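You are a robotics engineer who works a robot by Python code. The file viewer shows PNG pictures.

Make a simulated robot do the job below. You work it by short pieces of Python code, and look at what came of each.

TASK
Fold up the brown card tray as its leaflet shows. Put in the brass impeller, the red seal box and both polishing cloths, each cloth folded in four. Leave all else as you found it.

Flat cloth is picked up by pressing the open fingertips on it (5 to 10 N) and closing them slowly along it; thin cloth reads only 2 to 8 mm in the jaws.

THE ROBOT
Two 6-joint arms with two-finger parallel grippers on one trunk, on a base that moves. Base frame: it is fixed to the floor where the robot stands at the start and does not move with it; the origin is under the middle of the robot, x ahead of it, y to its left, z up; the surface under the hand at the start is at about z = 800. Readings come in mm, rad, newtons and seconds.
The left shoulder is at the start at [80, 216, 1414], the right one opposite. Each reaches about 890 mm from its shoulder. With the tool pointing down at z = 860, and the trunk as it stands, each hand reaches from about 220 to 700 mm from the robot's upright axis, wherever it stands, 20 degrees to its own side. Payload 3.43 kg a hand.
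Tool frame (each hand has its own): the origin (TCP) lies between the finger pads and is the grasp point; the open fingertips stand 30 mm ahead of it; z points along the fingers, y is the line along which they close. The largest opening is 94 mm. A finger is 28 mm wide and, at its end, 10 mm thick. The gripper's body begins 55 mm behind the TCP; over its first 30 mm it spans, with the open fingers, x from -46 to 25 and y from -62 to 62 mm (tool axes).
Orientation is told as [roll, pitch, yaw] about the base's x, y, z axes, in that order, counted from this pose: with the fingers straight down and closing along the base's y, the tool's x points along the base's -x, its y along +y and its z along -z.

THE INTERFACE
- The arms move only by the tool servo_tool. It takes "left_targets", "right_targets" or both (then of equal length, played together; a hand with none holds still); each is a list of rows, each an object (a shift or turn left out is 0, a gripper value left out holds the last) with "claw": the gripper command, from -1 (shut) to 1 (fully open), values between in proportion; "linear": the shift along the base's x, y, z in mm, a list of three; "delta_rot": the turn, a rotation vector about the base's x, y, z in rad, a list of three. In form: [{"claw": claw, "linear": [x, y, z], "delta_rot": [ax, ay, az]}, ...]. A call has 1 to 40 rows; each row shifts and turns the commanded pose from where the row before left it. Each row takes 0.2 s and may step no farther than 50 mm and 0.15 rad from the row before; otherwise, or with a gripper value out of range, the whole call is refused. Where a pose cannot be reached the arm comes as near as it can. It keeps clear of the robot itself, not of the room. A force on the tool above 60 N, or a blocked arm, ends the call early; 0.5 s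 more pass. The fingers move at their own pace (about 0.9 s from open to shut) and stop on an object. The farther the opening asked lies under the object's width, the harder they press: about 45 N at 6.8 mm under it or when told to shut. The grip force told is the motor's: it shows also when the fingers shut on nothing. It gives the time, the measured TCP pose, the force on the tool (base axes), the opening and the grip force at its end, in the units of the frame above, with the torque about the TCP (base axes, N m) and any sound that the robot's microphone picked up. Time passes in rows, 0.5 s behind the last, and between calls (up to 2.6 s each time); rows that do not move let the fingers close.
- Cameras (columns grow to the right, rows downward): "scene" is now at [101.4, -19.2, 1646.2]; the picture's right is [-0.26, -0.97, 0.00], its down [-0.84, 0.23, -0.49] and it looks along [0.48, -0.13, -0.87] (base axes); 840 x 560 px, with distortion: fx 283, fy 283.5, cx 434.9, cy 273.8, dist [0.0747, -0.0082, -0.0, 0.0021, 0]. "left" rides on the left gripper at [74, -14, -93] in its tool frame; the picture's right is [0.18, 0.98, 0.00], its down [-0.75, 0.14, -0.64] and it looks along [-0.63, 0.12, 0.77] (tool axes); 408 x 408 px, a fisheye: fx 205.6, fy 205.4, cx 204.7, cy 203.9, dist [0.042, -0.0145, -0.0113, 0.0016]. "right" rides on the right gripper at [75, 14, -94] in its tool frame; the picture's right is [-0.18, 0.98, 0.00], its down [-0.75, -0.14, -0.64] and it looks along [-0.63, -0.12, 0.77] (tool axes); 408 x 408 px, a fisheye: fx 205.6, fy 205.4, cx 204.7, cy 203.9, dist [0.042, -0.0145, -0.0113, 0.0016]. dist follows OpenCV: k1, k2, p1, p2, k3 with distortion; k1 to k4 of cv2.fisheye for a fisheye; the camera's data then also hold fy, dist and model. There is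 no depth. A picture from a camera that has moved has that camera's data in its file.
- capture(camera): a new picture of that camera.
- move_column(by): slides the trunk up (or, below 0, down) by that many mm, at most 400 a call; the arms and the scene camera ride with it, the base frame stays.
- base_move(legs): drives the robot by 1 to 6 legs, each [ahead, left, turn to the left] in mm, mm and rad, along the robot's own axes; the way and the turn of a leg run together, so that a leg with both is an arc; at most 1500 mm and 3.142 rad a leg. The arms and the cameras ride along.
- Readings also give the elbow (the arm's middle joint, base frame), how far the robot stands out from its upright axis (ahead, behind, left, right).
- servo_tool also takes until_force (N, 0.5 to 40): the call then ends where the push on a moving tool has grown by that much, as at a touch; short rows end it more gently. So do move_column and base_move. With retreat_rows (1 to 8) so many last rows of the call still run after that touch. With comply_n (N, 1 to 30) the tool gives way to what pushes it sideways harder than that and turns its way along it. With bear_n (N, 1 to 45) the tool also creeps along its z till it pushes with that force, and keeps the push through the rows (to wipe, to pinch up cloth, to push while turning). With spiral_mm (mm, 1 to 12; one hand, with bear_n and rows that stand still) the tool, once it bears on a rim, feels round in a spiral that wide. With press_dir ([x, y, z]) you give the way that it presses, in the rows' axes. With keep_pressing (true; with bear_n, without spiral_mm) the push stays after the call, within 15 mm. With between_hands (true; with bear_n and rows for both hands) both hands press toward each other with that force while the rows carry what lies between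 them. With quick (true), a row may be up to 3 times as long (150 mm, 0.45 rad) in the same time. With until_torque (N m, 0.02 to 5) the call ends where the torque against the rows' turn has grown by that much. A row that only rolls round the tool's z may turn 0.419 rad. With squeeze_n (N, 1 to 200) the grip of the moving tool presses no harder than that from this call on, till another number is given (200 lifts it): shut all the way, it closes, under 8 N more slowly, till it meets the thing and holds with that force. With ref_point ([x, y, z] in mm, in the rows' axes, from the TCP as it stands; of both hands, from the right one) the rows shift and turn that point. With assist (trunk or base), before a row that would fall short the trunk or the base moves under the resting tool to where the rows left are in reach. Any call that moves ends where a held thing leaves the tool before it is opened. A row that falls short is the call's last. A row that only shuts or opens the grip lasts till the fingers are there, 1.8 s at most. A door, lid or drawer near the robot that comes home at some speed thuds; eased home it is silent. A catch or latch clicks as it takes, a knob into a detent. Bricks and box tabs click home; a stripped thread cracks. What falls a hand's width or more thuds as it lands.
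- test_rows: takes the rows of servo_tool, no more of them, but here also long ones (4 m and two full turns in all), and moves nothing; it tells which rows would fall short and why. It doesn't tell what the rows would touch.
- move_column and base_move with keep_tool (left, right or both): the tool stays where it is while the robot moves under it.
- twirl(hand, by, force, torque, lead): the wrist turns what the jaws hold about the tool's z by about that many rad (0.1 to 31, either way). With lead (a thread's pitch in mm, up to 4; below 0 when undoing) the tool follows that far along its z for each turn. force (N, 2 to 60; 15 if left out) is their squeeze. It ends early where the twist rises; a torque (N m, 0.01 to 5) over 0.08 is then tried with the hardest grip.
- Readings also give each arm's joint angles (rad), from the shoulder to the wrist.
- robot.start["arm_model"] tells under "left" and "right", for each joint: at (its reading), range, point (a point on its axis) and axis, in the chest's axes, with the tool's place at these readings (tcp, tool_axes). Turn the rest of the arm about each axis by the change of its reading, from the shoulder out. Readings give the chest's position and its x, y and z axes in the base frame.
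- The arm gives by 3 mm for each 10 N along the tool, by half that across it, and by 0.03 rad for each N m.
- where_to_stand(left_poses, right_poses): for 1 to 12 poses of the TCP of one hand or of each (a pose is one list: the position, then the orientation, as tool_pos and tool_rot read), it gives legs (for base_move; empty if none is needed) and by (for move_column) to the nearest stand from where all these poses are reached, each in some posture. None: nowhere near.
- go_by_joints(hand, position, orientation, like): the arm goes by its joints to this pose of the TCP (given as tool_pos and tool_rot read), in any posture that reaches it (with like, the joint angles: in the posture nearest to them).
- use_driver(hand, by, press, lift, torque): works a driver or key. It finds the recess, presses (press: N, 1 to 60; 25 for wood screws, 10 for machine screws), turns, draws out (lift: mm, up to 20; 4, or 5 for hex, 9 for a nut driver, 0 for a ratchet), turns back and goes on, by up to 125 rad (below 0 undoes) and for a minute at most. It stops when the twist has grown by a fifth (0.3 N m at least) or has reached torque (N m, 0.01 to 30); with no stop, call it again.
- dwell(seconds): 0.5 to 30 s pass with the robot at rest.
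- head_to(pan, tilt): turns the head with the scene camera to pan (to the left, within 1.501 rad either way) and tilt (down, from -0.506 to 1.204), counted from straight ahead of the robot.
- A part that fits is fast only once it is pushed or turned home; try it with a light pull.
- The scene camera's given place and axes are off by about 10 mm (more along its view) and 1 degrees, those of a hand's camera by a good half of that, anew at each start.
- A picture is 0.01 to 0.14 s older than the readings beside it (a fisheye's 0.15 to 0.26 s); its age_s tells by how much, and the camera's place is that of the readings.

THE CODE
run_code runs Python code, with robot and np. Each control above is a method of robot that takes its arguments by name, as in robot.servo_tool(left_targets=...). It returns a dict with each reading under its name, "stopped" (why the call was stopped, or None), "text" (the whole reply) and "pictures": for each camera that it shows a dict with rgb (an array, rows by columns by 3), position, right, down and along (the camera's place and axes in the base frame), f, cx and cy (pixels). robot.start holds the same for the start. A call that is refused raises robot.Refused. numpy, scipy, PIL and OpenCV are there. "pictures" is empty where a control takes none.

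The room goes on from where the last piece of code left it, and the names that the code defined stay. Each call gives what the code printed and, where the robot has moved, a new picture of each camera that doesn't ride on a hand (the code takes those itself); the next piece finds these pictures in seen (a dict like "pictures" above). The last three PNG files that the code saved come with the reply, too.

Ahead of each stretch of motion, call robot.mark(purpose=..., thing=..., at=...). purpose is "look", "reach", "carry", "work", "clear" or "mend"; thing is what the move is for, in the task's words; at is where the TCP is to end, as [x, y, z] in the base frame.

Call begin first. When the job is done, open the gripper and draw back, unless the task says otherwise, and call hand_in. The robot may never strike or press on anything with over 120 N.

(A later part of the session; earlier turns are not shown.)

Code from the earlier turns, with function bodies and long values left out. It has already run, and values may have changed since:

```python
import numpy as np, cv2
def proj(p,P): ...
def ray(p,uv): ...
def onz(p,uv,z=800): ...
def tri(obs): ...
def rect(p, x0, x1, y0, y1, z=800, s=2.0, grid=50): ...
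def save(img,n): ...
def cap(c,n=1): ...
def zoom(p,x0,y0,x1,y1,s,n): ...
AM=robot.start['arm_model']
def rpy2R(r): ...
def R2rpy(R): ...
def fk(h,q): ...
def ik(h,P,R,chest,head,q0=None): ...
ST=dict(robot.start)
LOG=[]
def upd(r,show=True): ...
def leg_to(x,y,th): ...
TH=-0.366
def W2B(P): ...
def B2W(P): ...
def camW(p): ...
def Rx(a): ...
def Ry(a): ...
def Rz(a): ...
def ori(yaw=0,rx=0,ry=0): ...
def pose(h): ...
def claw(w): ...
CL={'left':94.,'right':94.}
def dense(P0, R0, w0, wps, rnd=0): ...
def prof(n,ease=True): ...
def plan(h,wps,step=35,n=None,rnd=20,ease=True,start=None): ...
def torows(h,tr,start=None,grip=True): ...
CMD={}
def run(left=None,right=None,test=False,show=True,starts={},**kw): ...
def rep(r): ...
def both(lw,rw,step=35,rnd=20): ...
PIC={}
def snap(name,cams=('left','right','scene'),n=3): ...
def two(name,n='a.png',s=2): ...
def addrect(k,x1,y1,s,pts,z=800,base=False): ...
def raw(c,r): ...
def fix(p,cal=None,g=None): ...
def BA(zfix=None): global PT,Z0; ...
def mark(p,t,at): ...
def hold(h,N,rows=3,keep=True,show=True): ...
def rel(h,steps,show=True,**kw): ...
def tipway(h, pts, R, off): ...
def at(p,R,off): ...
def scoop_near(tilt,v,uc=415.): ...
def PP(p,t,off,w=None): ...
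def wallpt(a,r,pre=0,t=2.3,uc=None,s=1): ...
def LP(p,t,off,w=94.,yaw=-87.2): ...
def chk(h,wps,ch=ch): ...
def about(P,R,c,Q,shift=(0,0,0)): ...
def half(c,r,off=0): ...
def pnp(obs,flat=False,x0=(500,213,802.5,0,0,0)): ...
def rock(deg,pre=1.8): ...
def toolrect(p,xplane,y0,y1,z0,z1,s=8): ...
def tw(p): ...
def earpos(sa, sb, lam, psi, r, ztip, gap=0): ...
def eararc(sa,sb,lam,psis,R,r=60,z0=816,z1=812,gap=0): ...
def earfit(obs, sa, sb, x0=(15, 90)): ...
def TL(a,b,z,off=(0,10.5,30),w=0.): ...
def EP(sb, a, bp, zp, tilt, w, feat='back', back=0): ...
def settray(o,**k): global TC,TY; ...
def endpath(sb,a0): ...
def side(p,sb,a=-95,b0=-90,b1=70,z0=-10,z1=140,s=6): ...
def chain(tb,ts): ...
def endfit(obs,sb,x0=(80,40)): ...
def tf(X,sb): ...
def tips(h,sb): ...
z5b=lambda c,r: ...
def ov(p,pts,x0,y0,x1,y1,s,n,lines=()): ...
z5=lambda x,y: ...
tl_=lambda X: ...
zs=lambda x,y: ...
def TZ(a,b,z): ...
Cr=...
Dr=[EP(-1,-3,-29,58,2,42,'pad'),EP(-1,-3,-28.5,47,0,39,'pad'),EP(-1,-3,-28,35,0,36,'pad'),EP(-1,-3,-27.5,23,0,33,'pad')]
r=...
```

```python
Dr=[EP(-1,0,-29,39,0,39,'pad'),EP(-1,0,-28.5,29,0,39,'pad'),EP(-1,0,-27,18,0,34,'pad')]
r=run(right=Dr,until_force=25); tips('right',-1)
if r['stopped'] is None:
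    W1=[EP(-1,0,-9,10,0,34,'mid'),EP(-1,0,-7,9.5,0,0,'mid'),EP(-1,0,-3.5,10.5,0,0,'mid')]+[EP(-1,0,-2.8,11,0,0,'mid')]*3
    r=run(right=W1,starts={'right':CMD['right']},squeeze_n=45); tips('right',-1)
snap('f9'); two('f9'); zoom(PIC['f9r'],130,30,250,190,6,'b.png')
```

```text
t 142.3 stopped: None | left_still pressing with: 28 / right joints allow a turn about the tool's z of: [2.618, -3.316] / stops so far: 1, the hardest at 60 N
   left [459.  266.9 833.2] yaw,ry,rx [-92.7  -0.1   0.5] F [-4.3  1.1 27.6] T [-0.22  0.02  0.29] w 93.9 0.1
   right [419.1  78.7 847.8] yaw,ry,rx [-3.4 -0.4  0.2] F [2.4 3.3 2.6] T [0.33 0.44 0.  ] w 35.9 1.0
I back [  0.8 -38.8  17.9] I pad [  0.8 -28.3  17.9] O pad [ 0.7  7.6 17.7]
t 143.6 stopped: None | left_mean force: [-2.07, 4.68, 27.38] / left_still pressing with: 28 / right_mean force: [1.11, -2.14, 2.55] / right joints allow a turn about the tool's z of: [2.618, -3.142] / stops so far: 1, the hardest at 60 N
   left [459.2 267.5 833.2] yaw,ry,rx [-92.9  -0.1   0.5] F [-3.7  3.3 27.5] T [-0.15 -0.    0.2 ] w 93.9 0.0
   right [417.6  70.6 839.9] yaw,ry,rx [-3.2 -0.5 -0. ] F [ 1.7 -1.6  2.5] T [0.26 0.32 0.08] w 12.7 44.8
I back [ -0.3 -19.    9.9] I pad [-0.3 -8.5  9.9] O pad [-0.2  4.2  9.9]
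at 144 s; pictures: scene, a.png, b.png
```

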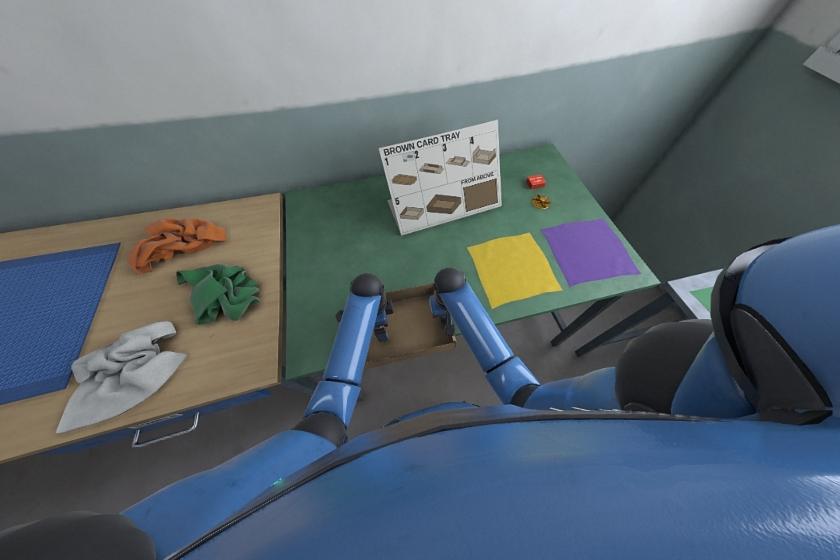

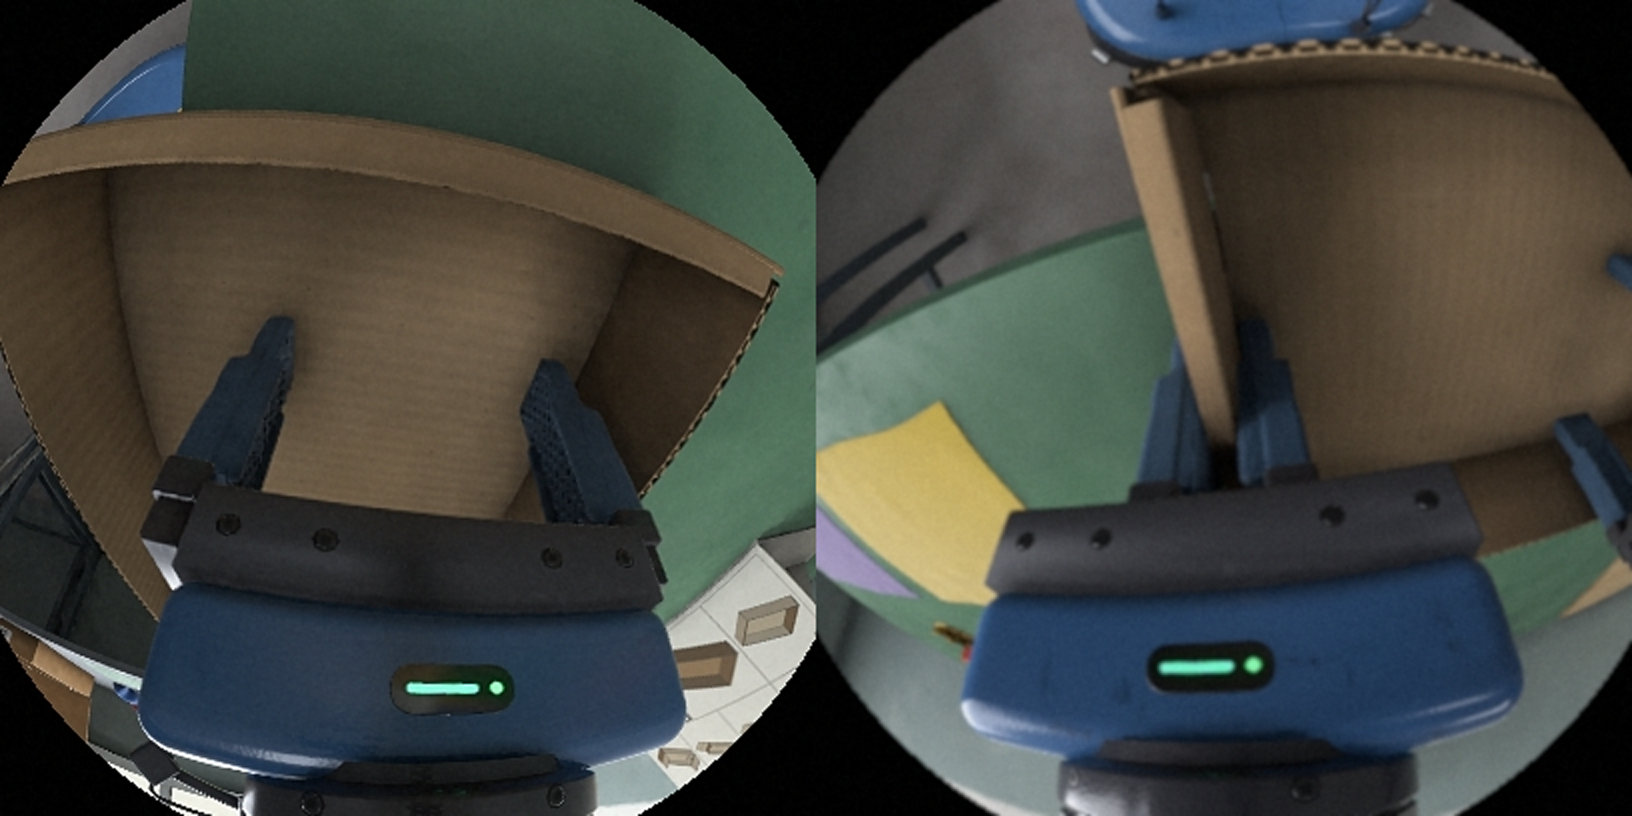

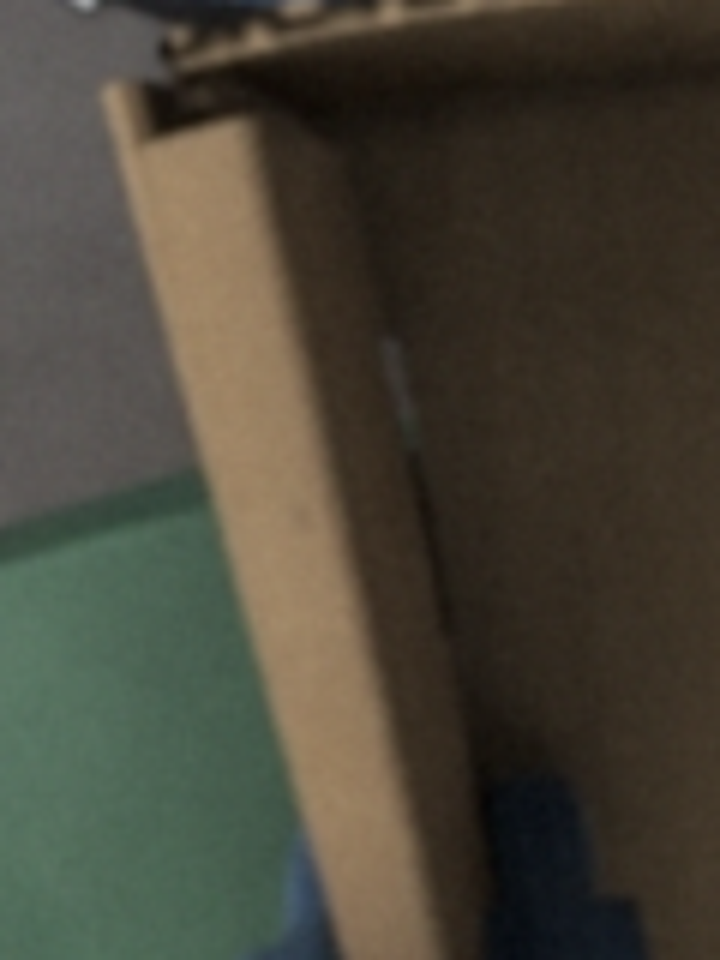

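```python
mark('work','brown card tray: press the right inner wall down into its slots',pose('right')[0]-[0,0,5])
r=robot.servo_tool(right_targets=[{'linear':[0,0,0],'claw':-1}]*5,bear_n=32,squeeze_n=22); upd(r,False); rep(r); tips('right',-1)
snap('g1'); two('g1'); zoom(PIC['g1r'],130,30,250,190,6,'b.png')
```

```text
t 145.0 stopped: None | left_mean force: [1.2, 3.48, 26.96] / left_still pressing with: 28 / right_mean force: [-2.58, -2.02, 22.44] / right joints allow a turn about the tool's z of: [2.618, -3.142] / heard: click, click / stops so far: 1, the hardest at 60 N
   left [459.2 267.5 833.2] yaw,ry,rx [-92.9  -0.3   0.5] F [-0.2  4.  27.6] T [-0.14  0.11  0.16] w 93.9 0.1
   right [418.1  70.9 835.4] yaw,ry,rx [-3.2 -0.8 -0.2] F [-2.8 -3.8 26.2] T [ 0.27  0.2  -0.01] w 13.5 23.1
I back [  0.4 -19.6   5.4] I pad [ 0.4 -9.1  5.4] O pad [0.5 4.4 5.4]
at 145 s; pictures: scene, a.png, b.png
```

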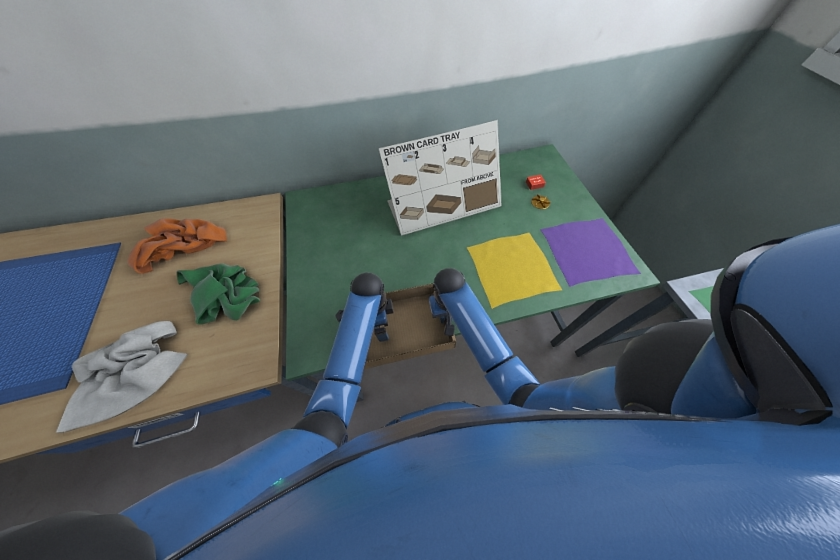

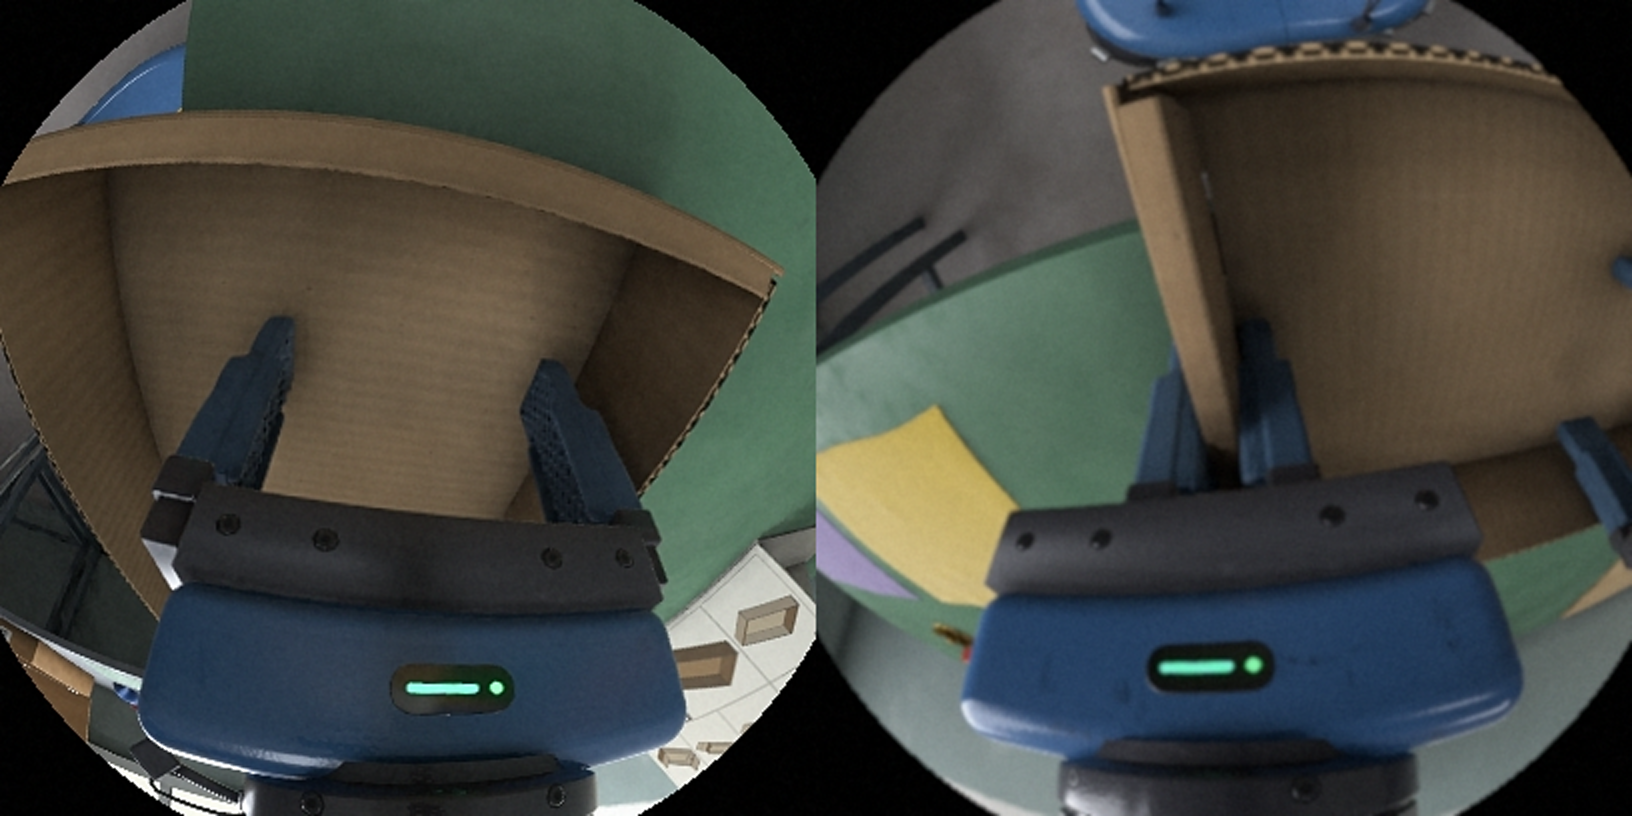

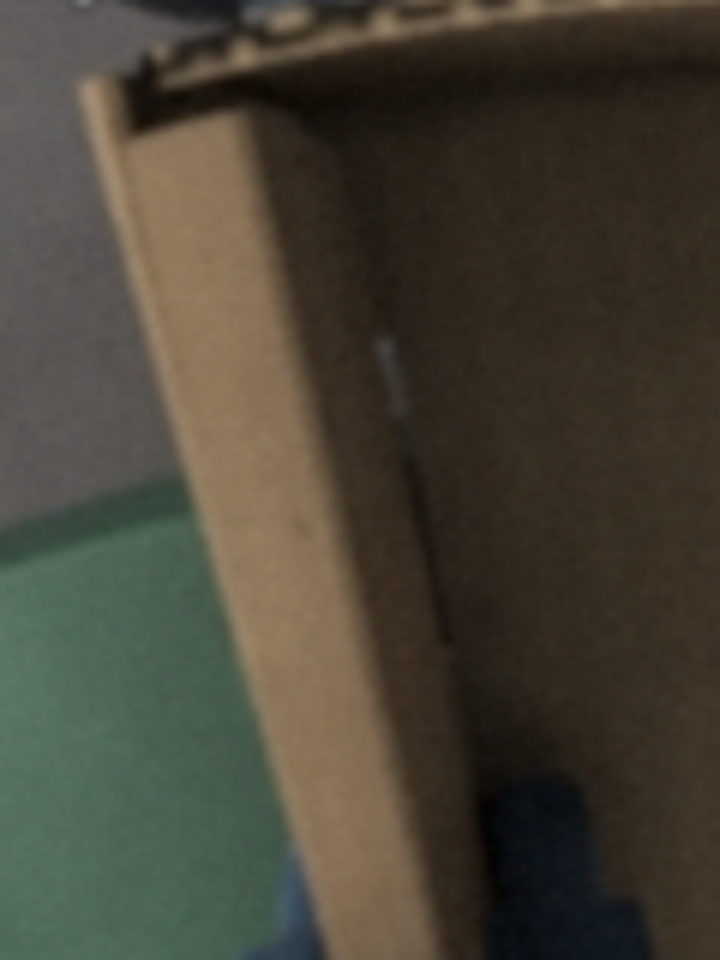

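```python
p=PIC['g1s']; zoom(p,500,180,780,420,4,'a.png')
print(p['position'])
save(rect(p,-300,1000,-1500,700,0,0.55,100),'b.png')
save(rect(p,-100,1100,-1400,-200,800,0.8,100),'c.png')
```

```text
[  99.94  192.2  1646.8 ]
at 145 s; pictures: a.png, b.png, c.png
```

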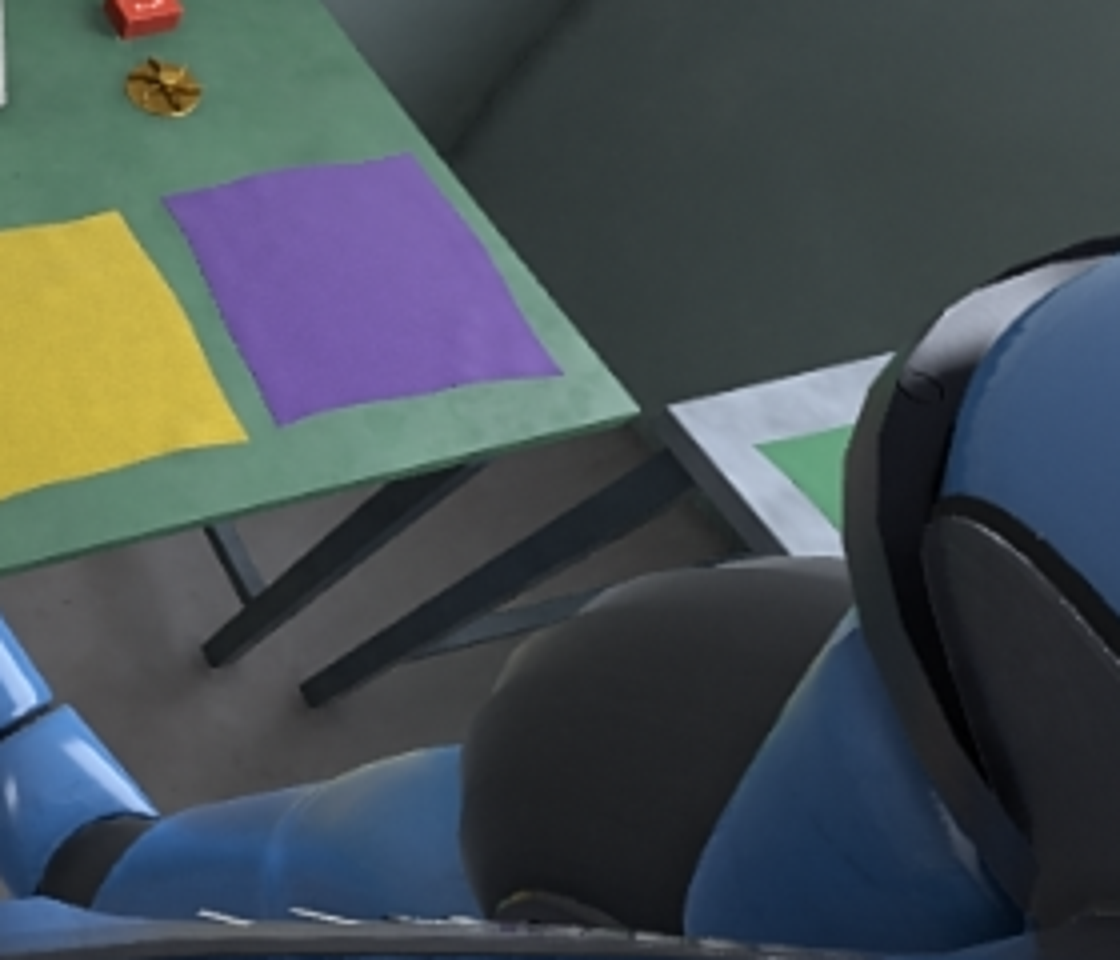

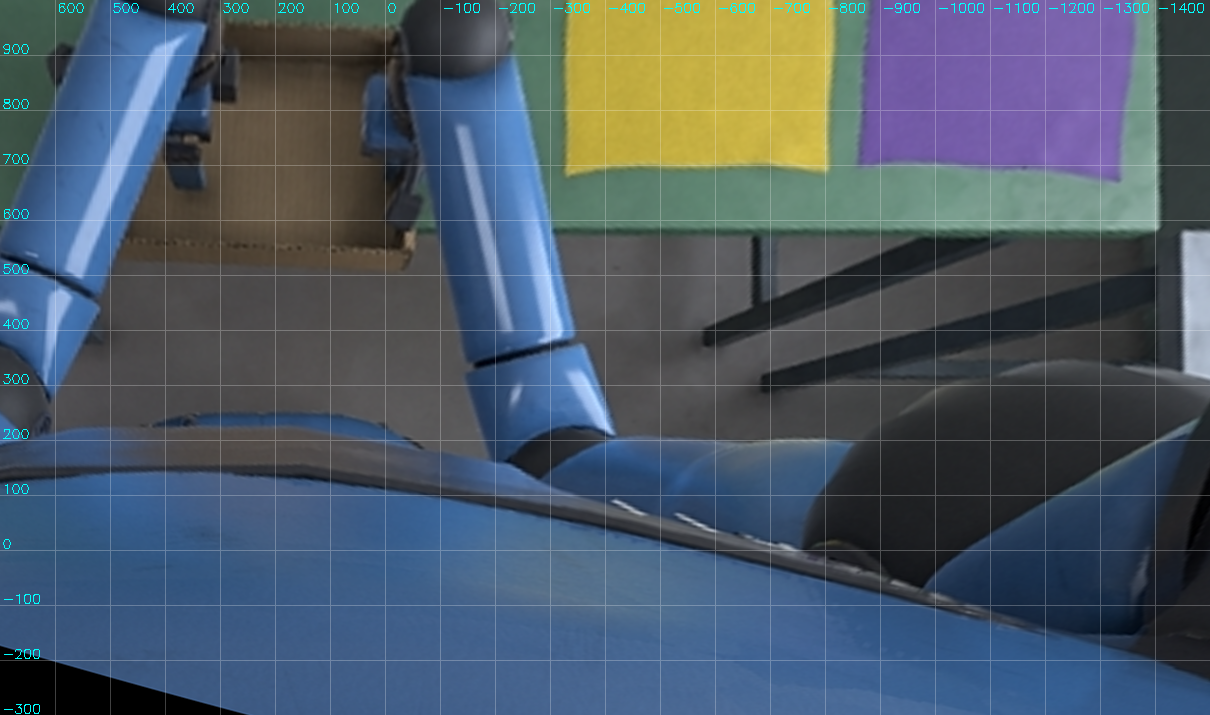

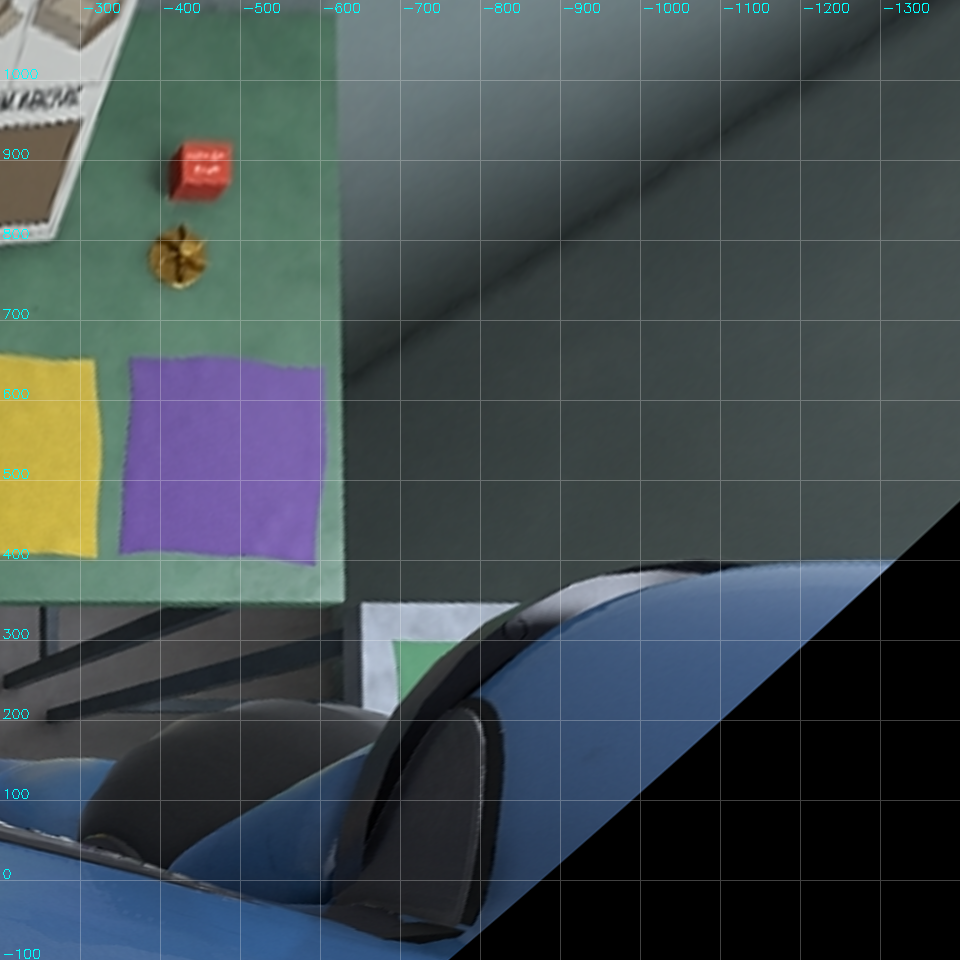

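```python
so=np.array([L['stands out'] for L in LOG if 'stands out' in L]); print(so.min(0),robot.start.get('stands out'))
def T2(*o):
    X=tri([(fix(PIC[k]),half(c,r,816)) for k,c,r in o]); return X
for nm,o in dict(FR=[('f3r',1288,150),('f4r',1352,156)],RR=[('f3r',1498,160),('f4r',1540,177)],RL=[('f3r',1464,298),('f4r',1503,305)],estop=[('f3r',1350,308),('f4r',1400,312),('f5r',1264,15)]).items():
    try: print(nm,T2(*o))
    except Exception as e: print(nm,e)
zoom(PIC['f3r'],180,0,408,260,4,'a.png'); zoom(PIC['f4r'],180,0,408,260,4,'b.png')
save(rect(fix(PIC['f3r']),-500,500,-300,700,170,0.9,100),'c.png')
```

```text
[350. 380. 380. 350.] [620.0, 330.0, 400.0, 560.0]
FR [159.42  49.66 268.06]
RR [-199.14   97.72  295.12]
RL [-145.75  373.1   273.97]
estop [ 86.77 364.36 253.63]
at 145 s; pictures: a.png, b.png, c.png
```

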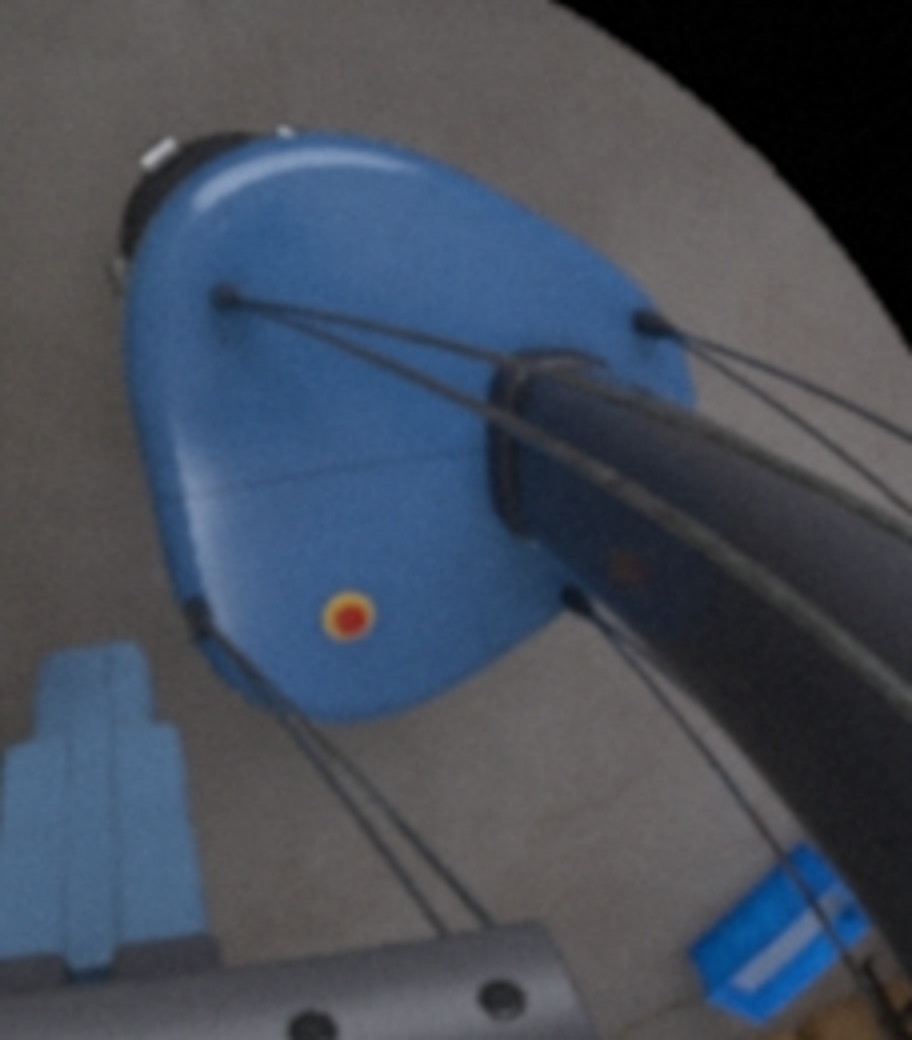

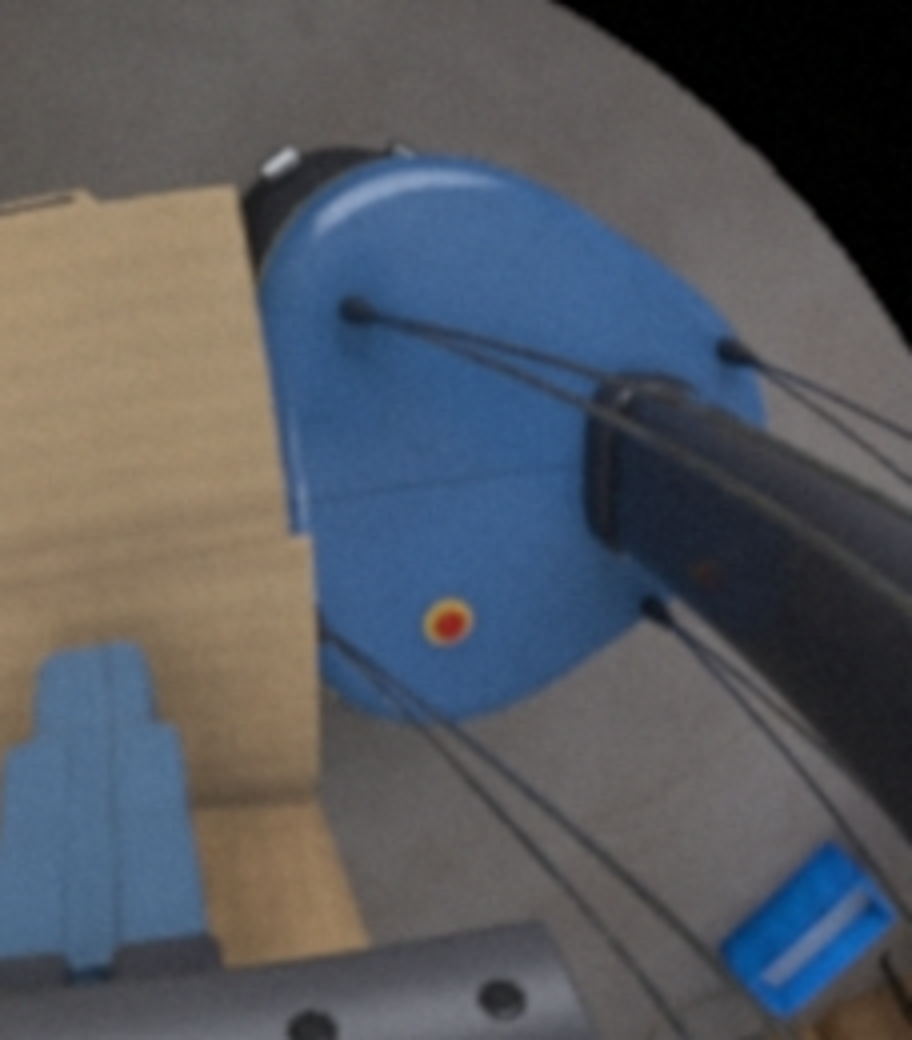

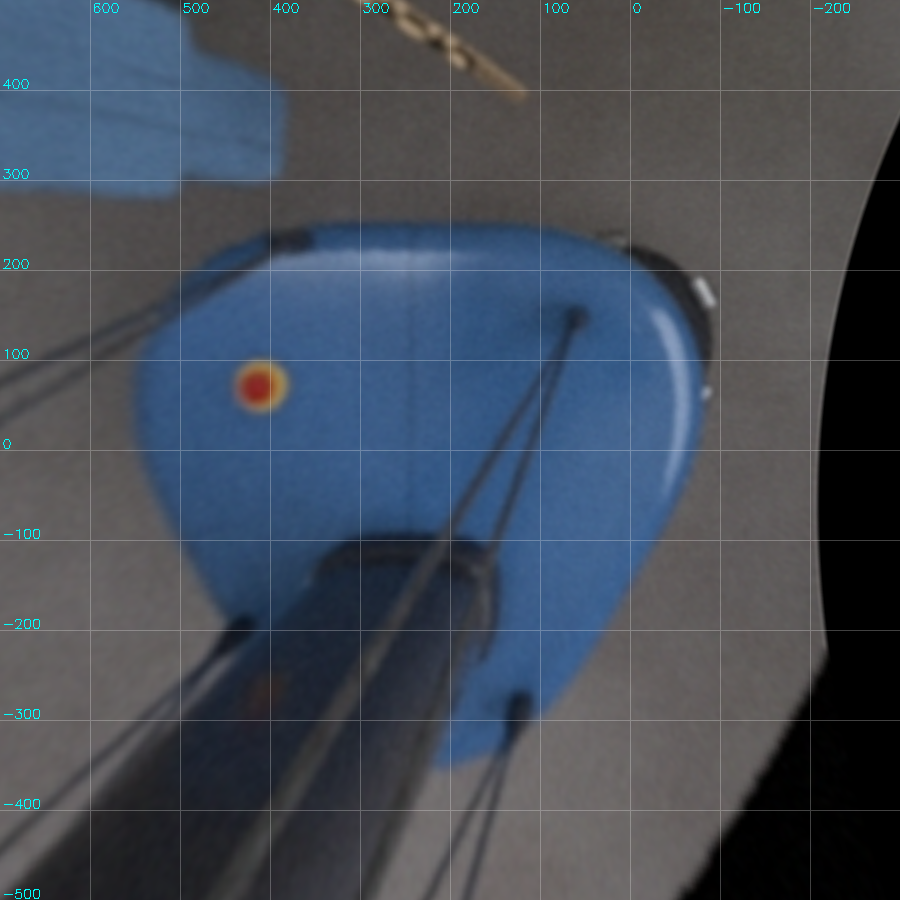

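```python
print(AM['right']['range']); print(AM['right']['point']); print(AM['right']['tcp'],AM['right']['at'])
def chkS(h,S,wps,dz=0,show=True):
    ch=np.array([S[0],S[1]+4,1414+dz]); hd=np.radians(S[2]); q=ST[h+'_joint angles']; out=[]
    for w in wps:
        q,e=ik(h,w[0],w[1],ch,hd,q); el=ch+Rz(S[2])@fk(h,q)[2][3]; out.append(e)
        if show: print('  ',h,np.round(w[0]),np.round(q,2),'err',round(e,1),'elbow',el.round())
    return max(out)
for S in [(175,-230,28),(190,-200,25),(190,-150,20)]:
    print(S); chkS('right',S,[((790,-432,832),ori(0)),((885,-450,832),ori(0)),((885,-450,900),ori(0)),((565,85,930),ori(0)),((565,85,835),ori(0)),((475,85,835),ori(0)),((475,85,835),ori(90)),((500,260,835),ori(45))])
```

```text
[[-1.8675, 1.8675], [-1.15192, 2.16421], [0.0, 0.0], [0.03491, 2.56563], [-2.86234, 2.86234], [-2.00713, 2.00713], [-3.00197, 3.00197]]
[[79.7, -215.6, 102.1], [79.7, -215.6, 0.2], [86.9, -223.3, -108.0], [128.8, -268.3, -356.9], [202.5, -347.4, -360.9], [342.4, -497.9, -294.5], [342.4, -497.9, -364.5]]
[342.4, -497.9, -499.5] [0.82135, 0.09721, 0.0, 1.78582, -0.00035, -1.88304, -0.82188]
(175, -230, 28)
   right [ 790 -432  832] [ 0.61  0.26  0.    1.31 -0.   -1.57 -0.12] err 0.0 elbow [ 475. -394. 1073.]
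   right [ 885 -450  832] [ 0.62  0.62  0.    0.74 -0.   -1.36 -0.13] err 0.0 elbow [ 585. -410. 1141.]
   right [ 885 -450  900] [ 0.62  0.56  0.    1.06 -0.   -1.62 -0.13] err 0.0 elbow [ 569. -408. 1127.]
   right [565  85 930] [-0.64  0.46  0.    1.32  0.   -1.78  1.13] err 0.0 elbow [ 429. -203. 1106.]
   right [565  85 835] [-0.64  0.48  0.    0.98  0.   -1.47  1.13] err 0.0 elbow [ 432. -197. 1110.]
   right [475  85 835] [-0.81  0.37  0.    1.16  0.   -1.53  1.3 ] err 0.0 elbow [ 391. -219. 1090.]
   right [475  85 835] [-0.81  0.37  0.    1.16  0.   -1.53 -0.27] err 0.0 elbow [ 391. -219. 1090.]
   right [500 260 835] [-0.85  0.92  0.    0.22  0.   -0.97  0.55] err 55.4 elbow [ 419.  -76. 1225.]
(190, -200, 25)
   right [ 790 -432  832] [ 0.6   0.25  0.    1.33 -0.   -1.58 -0.17] err 0.0 elbow [ 477. -379. 1072.]
   right [ 885 -450  832] [ 0.61  0.6   0.    0.77 -0.   -1.37 -0.17] err 0.0 elbow [ 586. -398. 1136.]
   right [ 885 -450  900] [ 0.61  0.55  0.    1.08 -0.   -1.63 -0.17] err 0.0 elbow [ 571. -395. 1124.]
   right [565  85 930] [-0.69  0.39  0.    1.42  0.   -1.82  1.13] err 0.0 elbow [ 428. -201. 1094.]
   right [565  85 835] [-0.69  0.4   0.    1.11  0.   -1.51  1.13] err 0.0 elbow [ 429. -199. 1095.]
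   right [475  85 835] [-0.87  0.3   0.    1.27  0.   -1.57  1.3 ] err 0.0 elbow [ 391. -221. 1079.]
   right [475  85 835] [-0.87  0.3   0.    1.27  0.   -1.57 -0.27] err 0.0 elbow [ 391. -221. 1079.]
   right [500 260 835] [-0.9   0.92  0.    0.22  0.   -1.01  0.55] err 40.5 elbow [ 425.  -56. 1223.]
(190, -150, 20)
   right [ 790 -432  832] [ 0.59  0.32  0.    1.23 -0.   -1.55 -0.24] err 0.0 elbow [ 482. -357. 1081.]
   right [ 885 -450  832] [ 0.58  0.74  0.    0.52 -0.   -1.26 -0.23] err 0.0 elbow [ 602. -383. 1170.]
   right [ 885 -450  900] [ 0.58  0.63  0.    0.93 -0.   -1.57 -0.23] err 0.0 elbow [ 576. -377. 1144.]
   right [565  85 930] [-0.71  0.32  0.    1.53  0.   -1.85  1.06] err 0.0 elbow [ 412. -191. 1082.]
   right [565  85 835] [-0.71  0.32  0.    1.24  0.   -1.56  1.06] err 0.0 elbow [ 411. -192. 1081.]
   right [475  85 835] [-0.9   0.2   0.    1.4   0.   -1.6   1.25] err 0.0 elbow [ 374. -217. 1067.]
   right [475  85 835] [-0.9   0.2   0.    1.4   0.   -1.6  -0.32] err 0.0 elbow [ 374. -217. 1067.]
   right [500 260 835] [-0.95  0.9   0.    0.22  0.   -1.06  0.51] err 19.7 elbow [ 421.  -25. 1219.]
at 145 s; pictures: none, as the robot has not moved
```

```python
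Pl,Rl=pose('left'); Pr,Rr=pose('right')
sl=(Pl+[1.5,0,-12.5],Rl,94); sr=(Pr+[1.5,0,-11.8],Rr,0)
CL['right']=0.
RL=ori(-90)
l1=[(Pl+[0,0,4],Rl,94)]
l2=plan('left',[(Pl+[0,0,100],Rl,70),(np.array([420,400,945]),RL,50),(np.array([345,535,945]),RL,44)],step=42,start=l1[-1],rnd=25)
Pg=np.array([518,35,Pr[2]+0.8])
r1=[(Pr+[0,0,-4],Rr,0),(Pr+[0,0,0],Rr,0),(Pr+[0,0,0.5],Rr,0)]
r2=plan('right',[(Pg,ori(0),0)],n=len(l2)-2,start=r1[-1])
trl,trr=l1+l2,r1+r2
for x,y in zip(trl,trr): print(x[0].round(),round(x[2]),y[0].round(),round(y[2]))
print(run(left=trl,right=trr,starts={'left':sl,'right':sr},test=True))
```

```text
[459. 267. 837.] 94 [418.  71. 831.] 0
[459. 267. 856.] 89 [418.  71. 835.] 0
[459. 267. 888.] 81 [418.  71. 836.] 0
[459. 269. 927.] 71 [424.  69. 836.] 0
[449. 303. 936.] 65 [435.  65. 836.] 0
[437. 342. 940.] 59 [448.  60. 836.] 0
[426. 381. 943.] 53 [461.  55. 836.] 0
[410. 419. 945.] 49 [475.  51. 836.] 0
[390. 454. 945.] 48 [488.  46. 836.] 0
[370. 490. 945.] 46 [501.  41. 836.] 0
[354. 519. 945.] 45 [512.  37. 836.] 0
[345. 535. 945.] 44 [518.  35. 836.] 0
every row is in reach
at 145 s; pictures: scene
```

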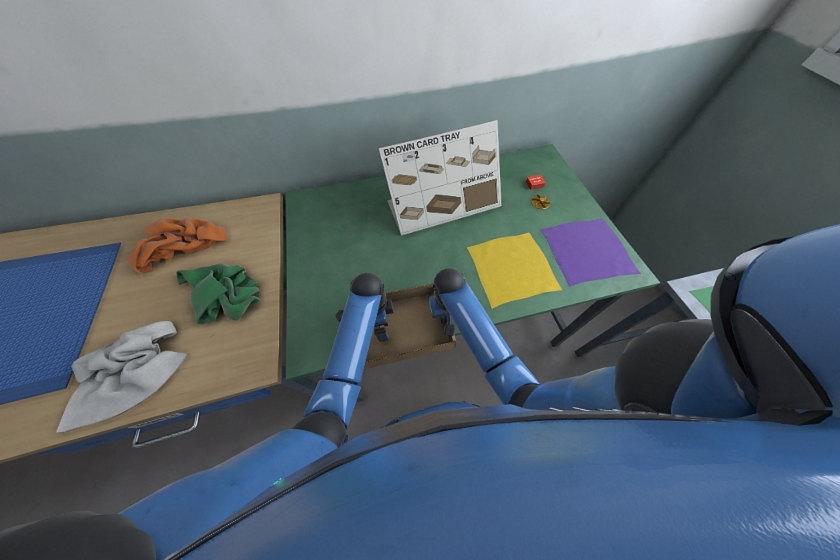

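```python
trl=[(p,R,(w if w>60 else 44.)) for p,R,w in trl]
mark('carry','brown card tray: back fully onto the table',Pg)
r=run(left=trl,right=trr,starts={'left':sl,'right':sr})
Pk=np.array([390,-90,945])
P0=CMD['right'][0]
r1=[(P0,ori(0),36),(P0+[0,0,3],ori(0),36)]
r2=plan('right',[(P0+[0,0,92],ori(0),36),(Pk,ori(-10),94)],step=42,start=r1[-1],rnd=20)
print(run(right=r1+r2,starts={'right':CMD['right']},test=True))
mark('clear','brown card tray',Pk)
r=run(right=r1+r2,starts={'right':CMD['right']})
snap('h1'); two('h1'); zoom(PIC['h1s'],300,130,660,400,3.5,'b.png')
```

```text
t 148.6 stopped: None | left joints allow a turn about the tool's z of: [1.047, -4.887] / right joints allow a turn about the tool's z of: [2.793, -2.967] / stops so far: 1, the hardest at 60 N
   left [340.  534.7 946. ] yaw,ry,rx [-89.8   0.5   0.5] F [ 0.1 -1.9 -0.6] T [ 0.13 -0.18  0.22] w 43.9 0.0
   right [516.4  35.  836.5] yaw,ry,rx [-0.2  0.4  0.2] F [-1.  -1.1  1. ] T [ 0.35 -0.09 -0.01] w 13.2 22.1
every row is in reach
t 151.9 stopped: None | right joints allow a turn about the tool's z of: [2.967, -2.793] / stops so far: 1, the hardest at 60 N
   left [340.1 534.7 945.5] yaw,ry,rx [-89.8   0.5   0.5] F [ 0.4 -1.6 -0.4] T [ 0.25 -0.03  0.12] w 43.9 0.1
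   right [387.6 -90.1 944.3] yaw,ry,rx [-10.    0.5   0.3] F [-0.4 -0.7 -1.8] T [0.38 0.47 0.14] w 93.5 0.0
at 152 s; pictures: scene, a.png, b.png
```

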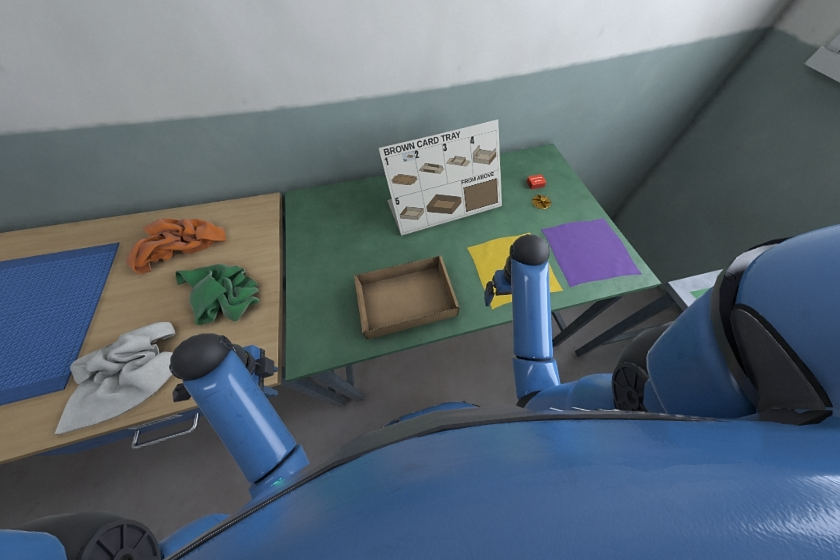

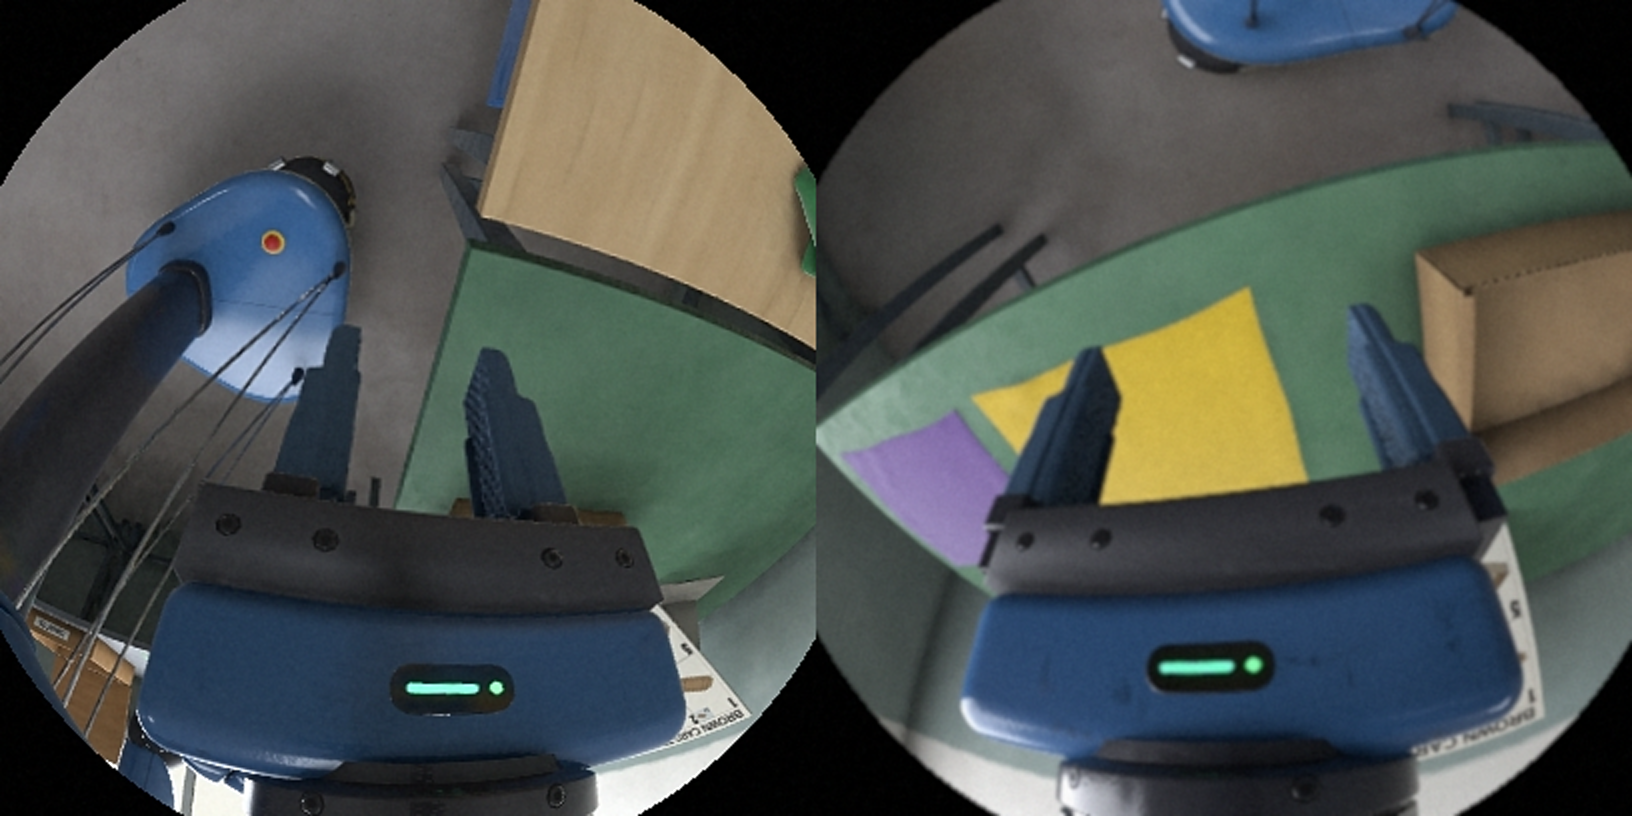

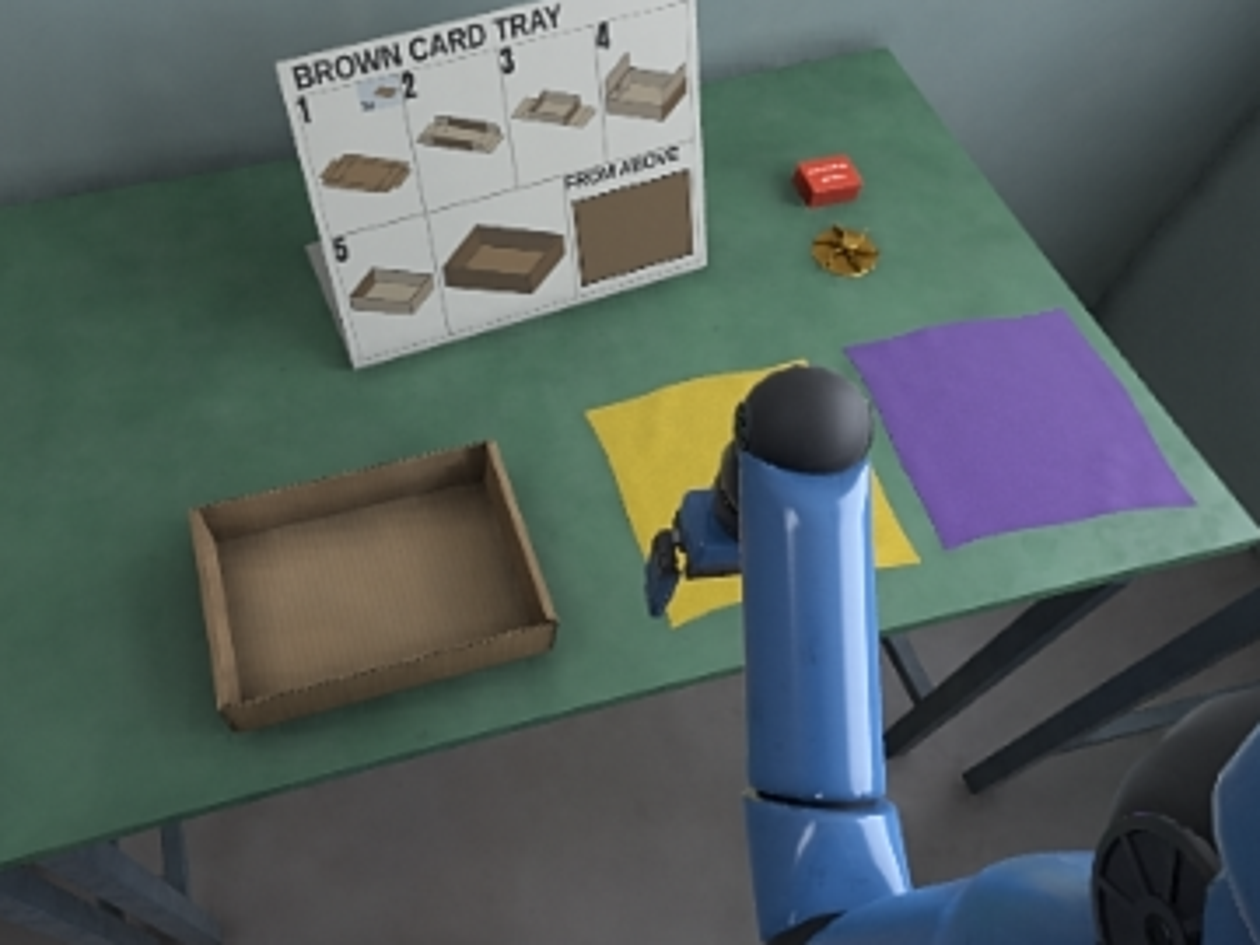

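```python
TC=np.array([517.,175.5,802.5]); TY=0.
def goto(u,v,hd,**kw):
    x,y,_=W2B([u,v,0]); lg=leg_to(x,y,TH+np.radians(hd)); print('leg',np.round(lg,3))
    r=robot.base_move(legs=[lg],**kw); upd(r,False); rep(r)
    x,y,h=ST['robot x, y, heading']; print('now',B2W([x,y,0]).round(1),np.degrees(h-TH).round(1)); return r
mark('reach','brass impeller',[661,-311,945])
r=goto(190,-200,25)
snap('h2'); two('h2'); zoom(PIC['h2s'],300,130,760,400,2.8,'b.png')
```

```text
leg [  94.7  -440.77    0.43]
t 154.5 stopped: None | stops so far: 1, the hardest at 60 N
   left [358.1 237.4 945.9] yaw,ry,rx [-65.    0.7   0.4] F [ 0.4 -1.  -0.4] T [ 0.11 -0.14  0.1 ] w 43.9 0.1
   right [ 663.7 -309.8  943.2] yaw,ry,rx [14.8  0.7  0.2] F [-0.1 -0.1 -0.4] T [0.42 0.5  0.01] w 93.5 0.2
now [ 186.3 -194.8    0. ] 25.0
at 155 s; pictures: scene, a.png, b.png
```

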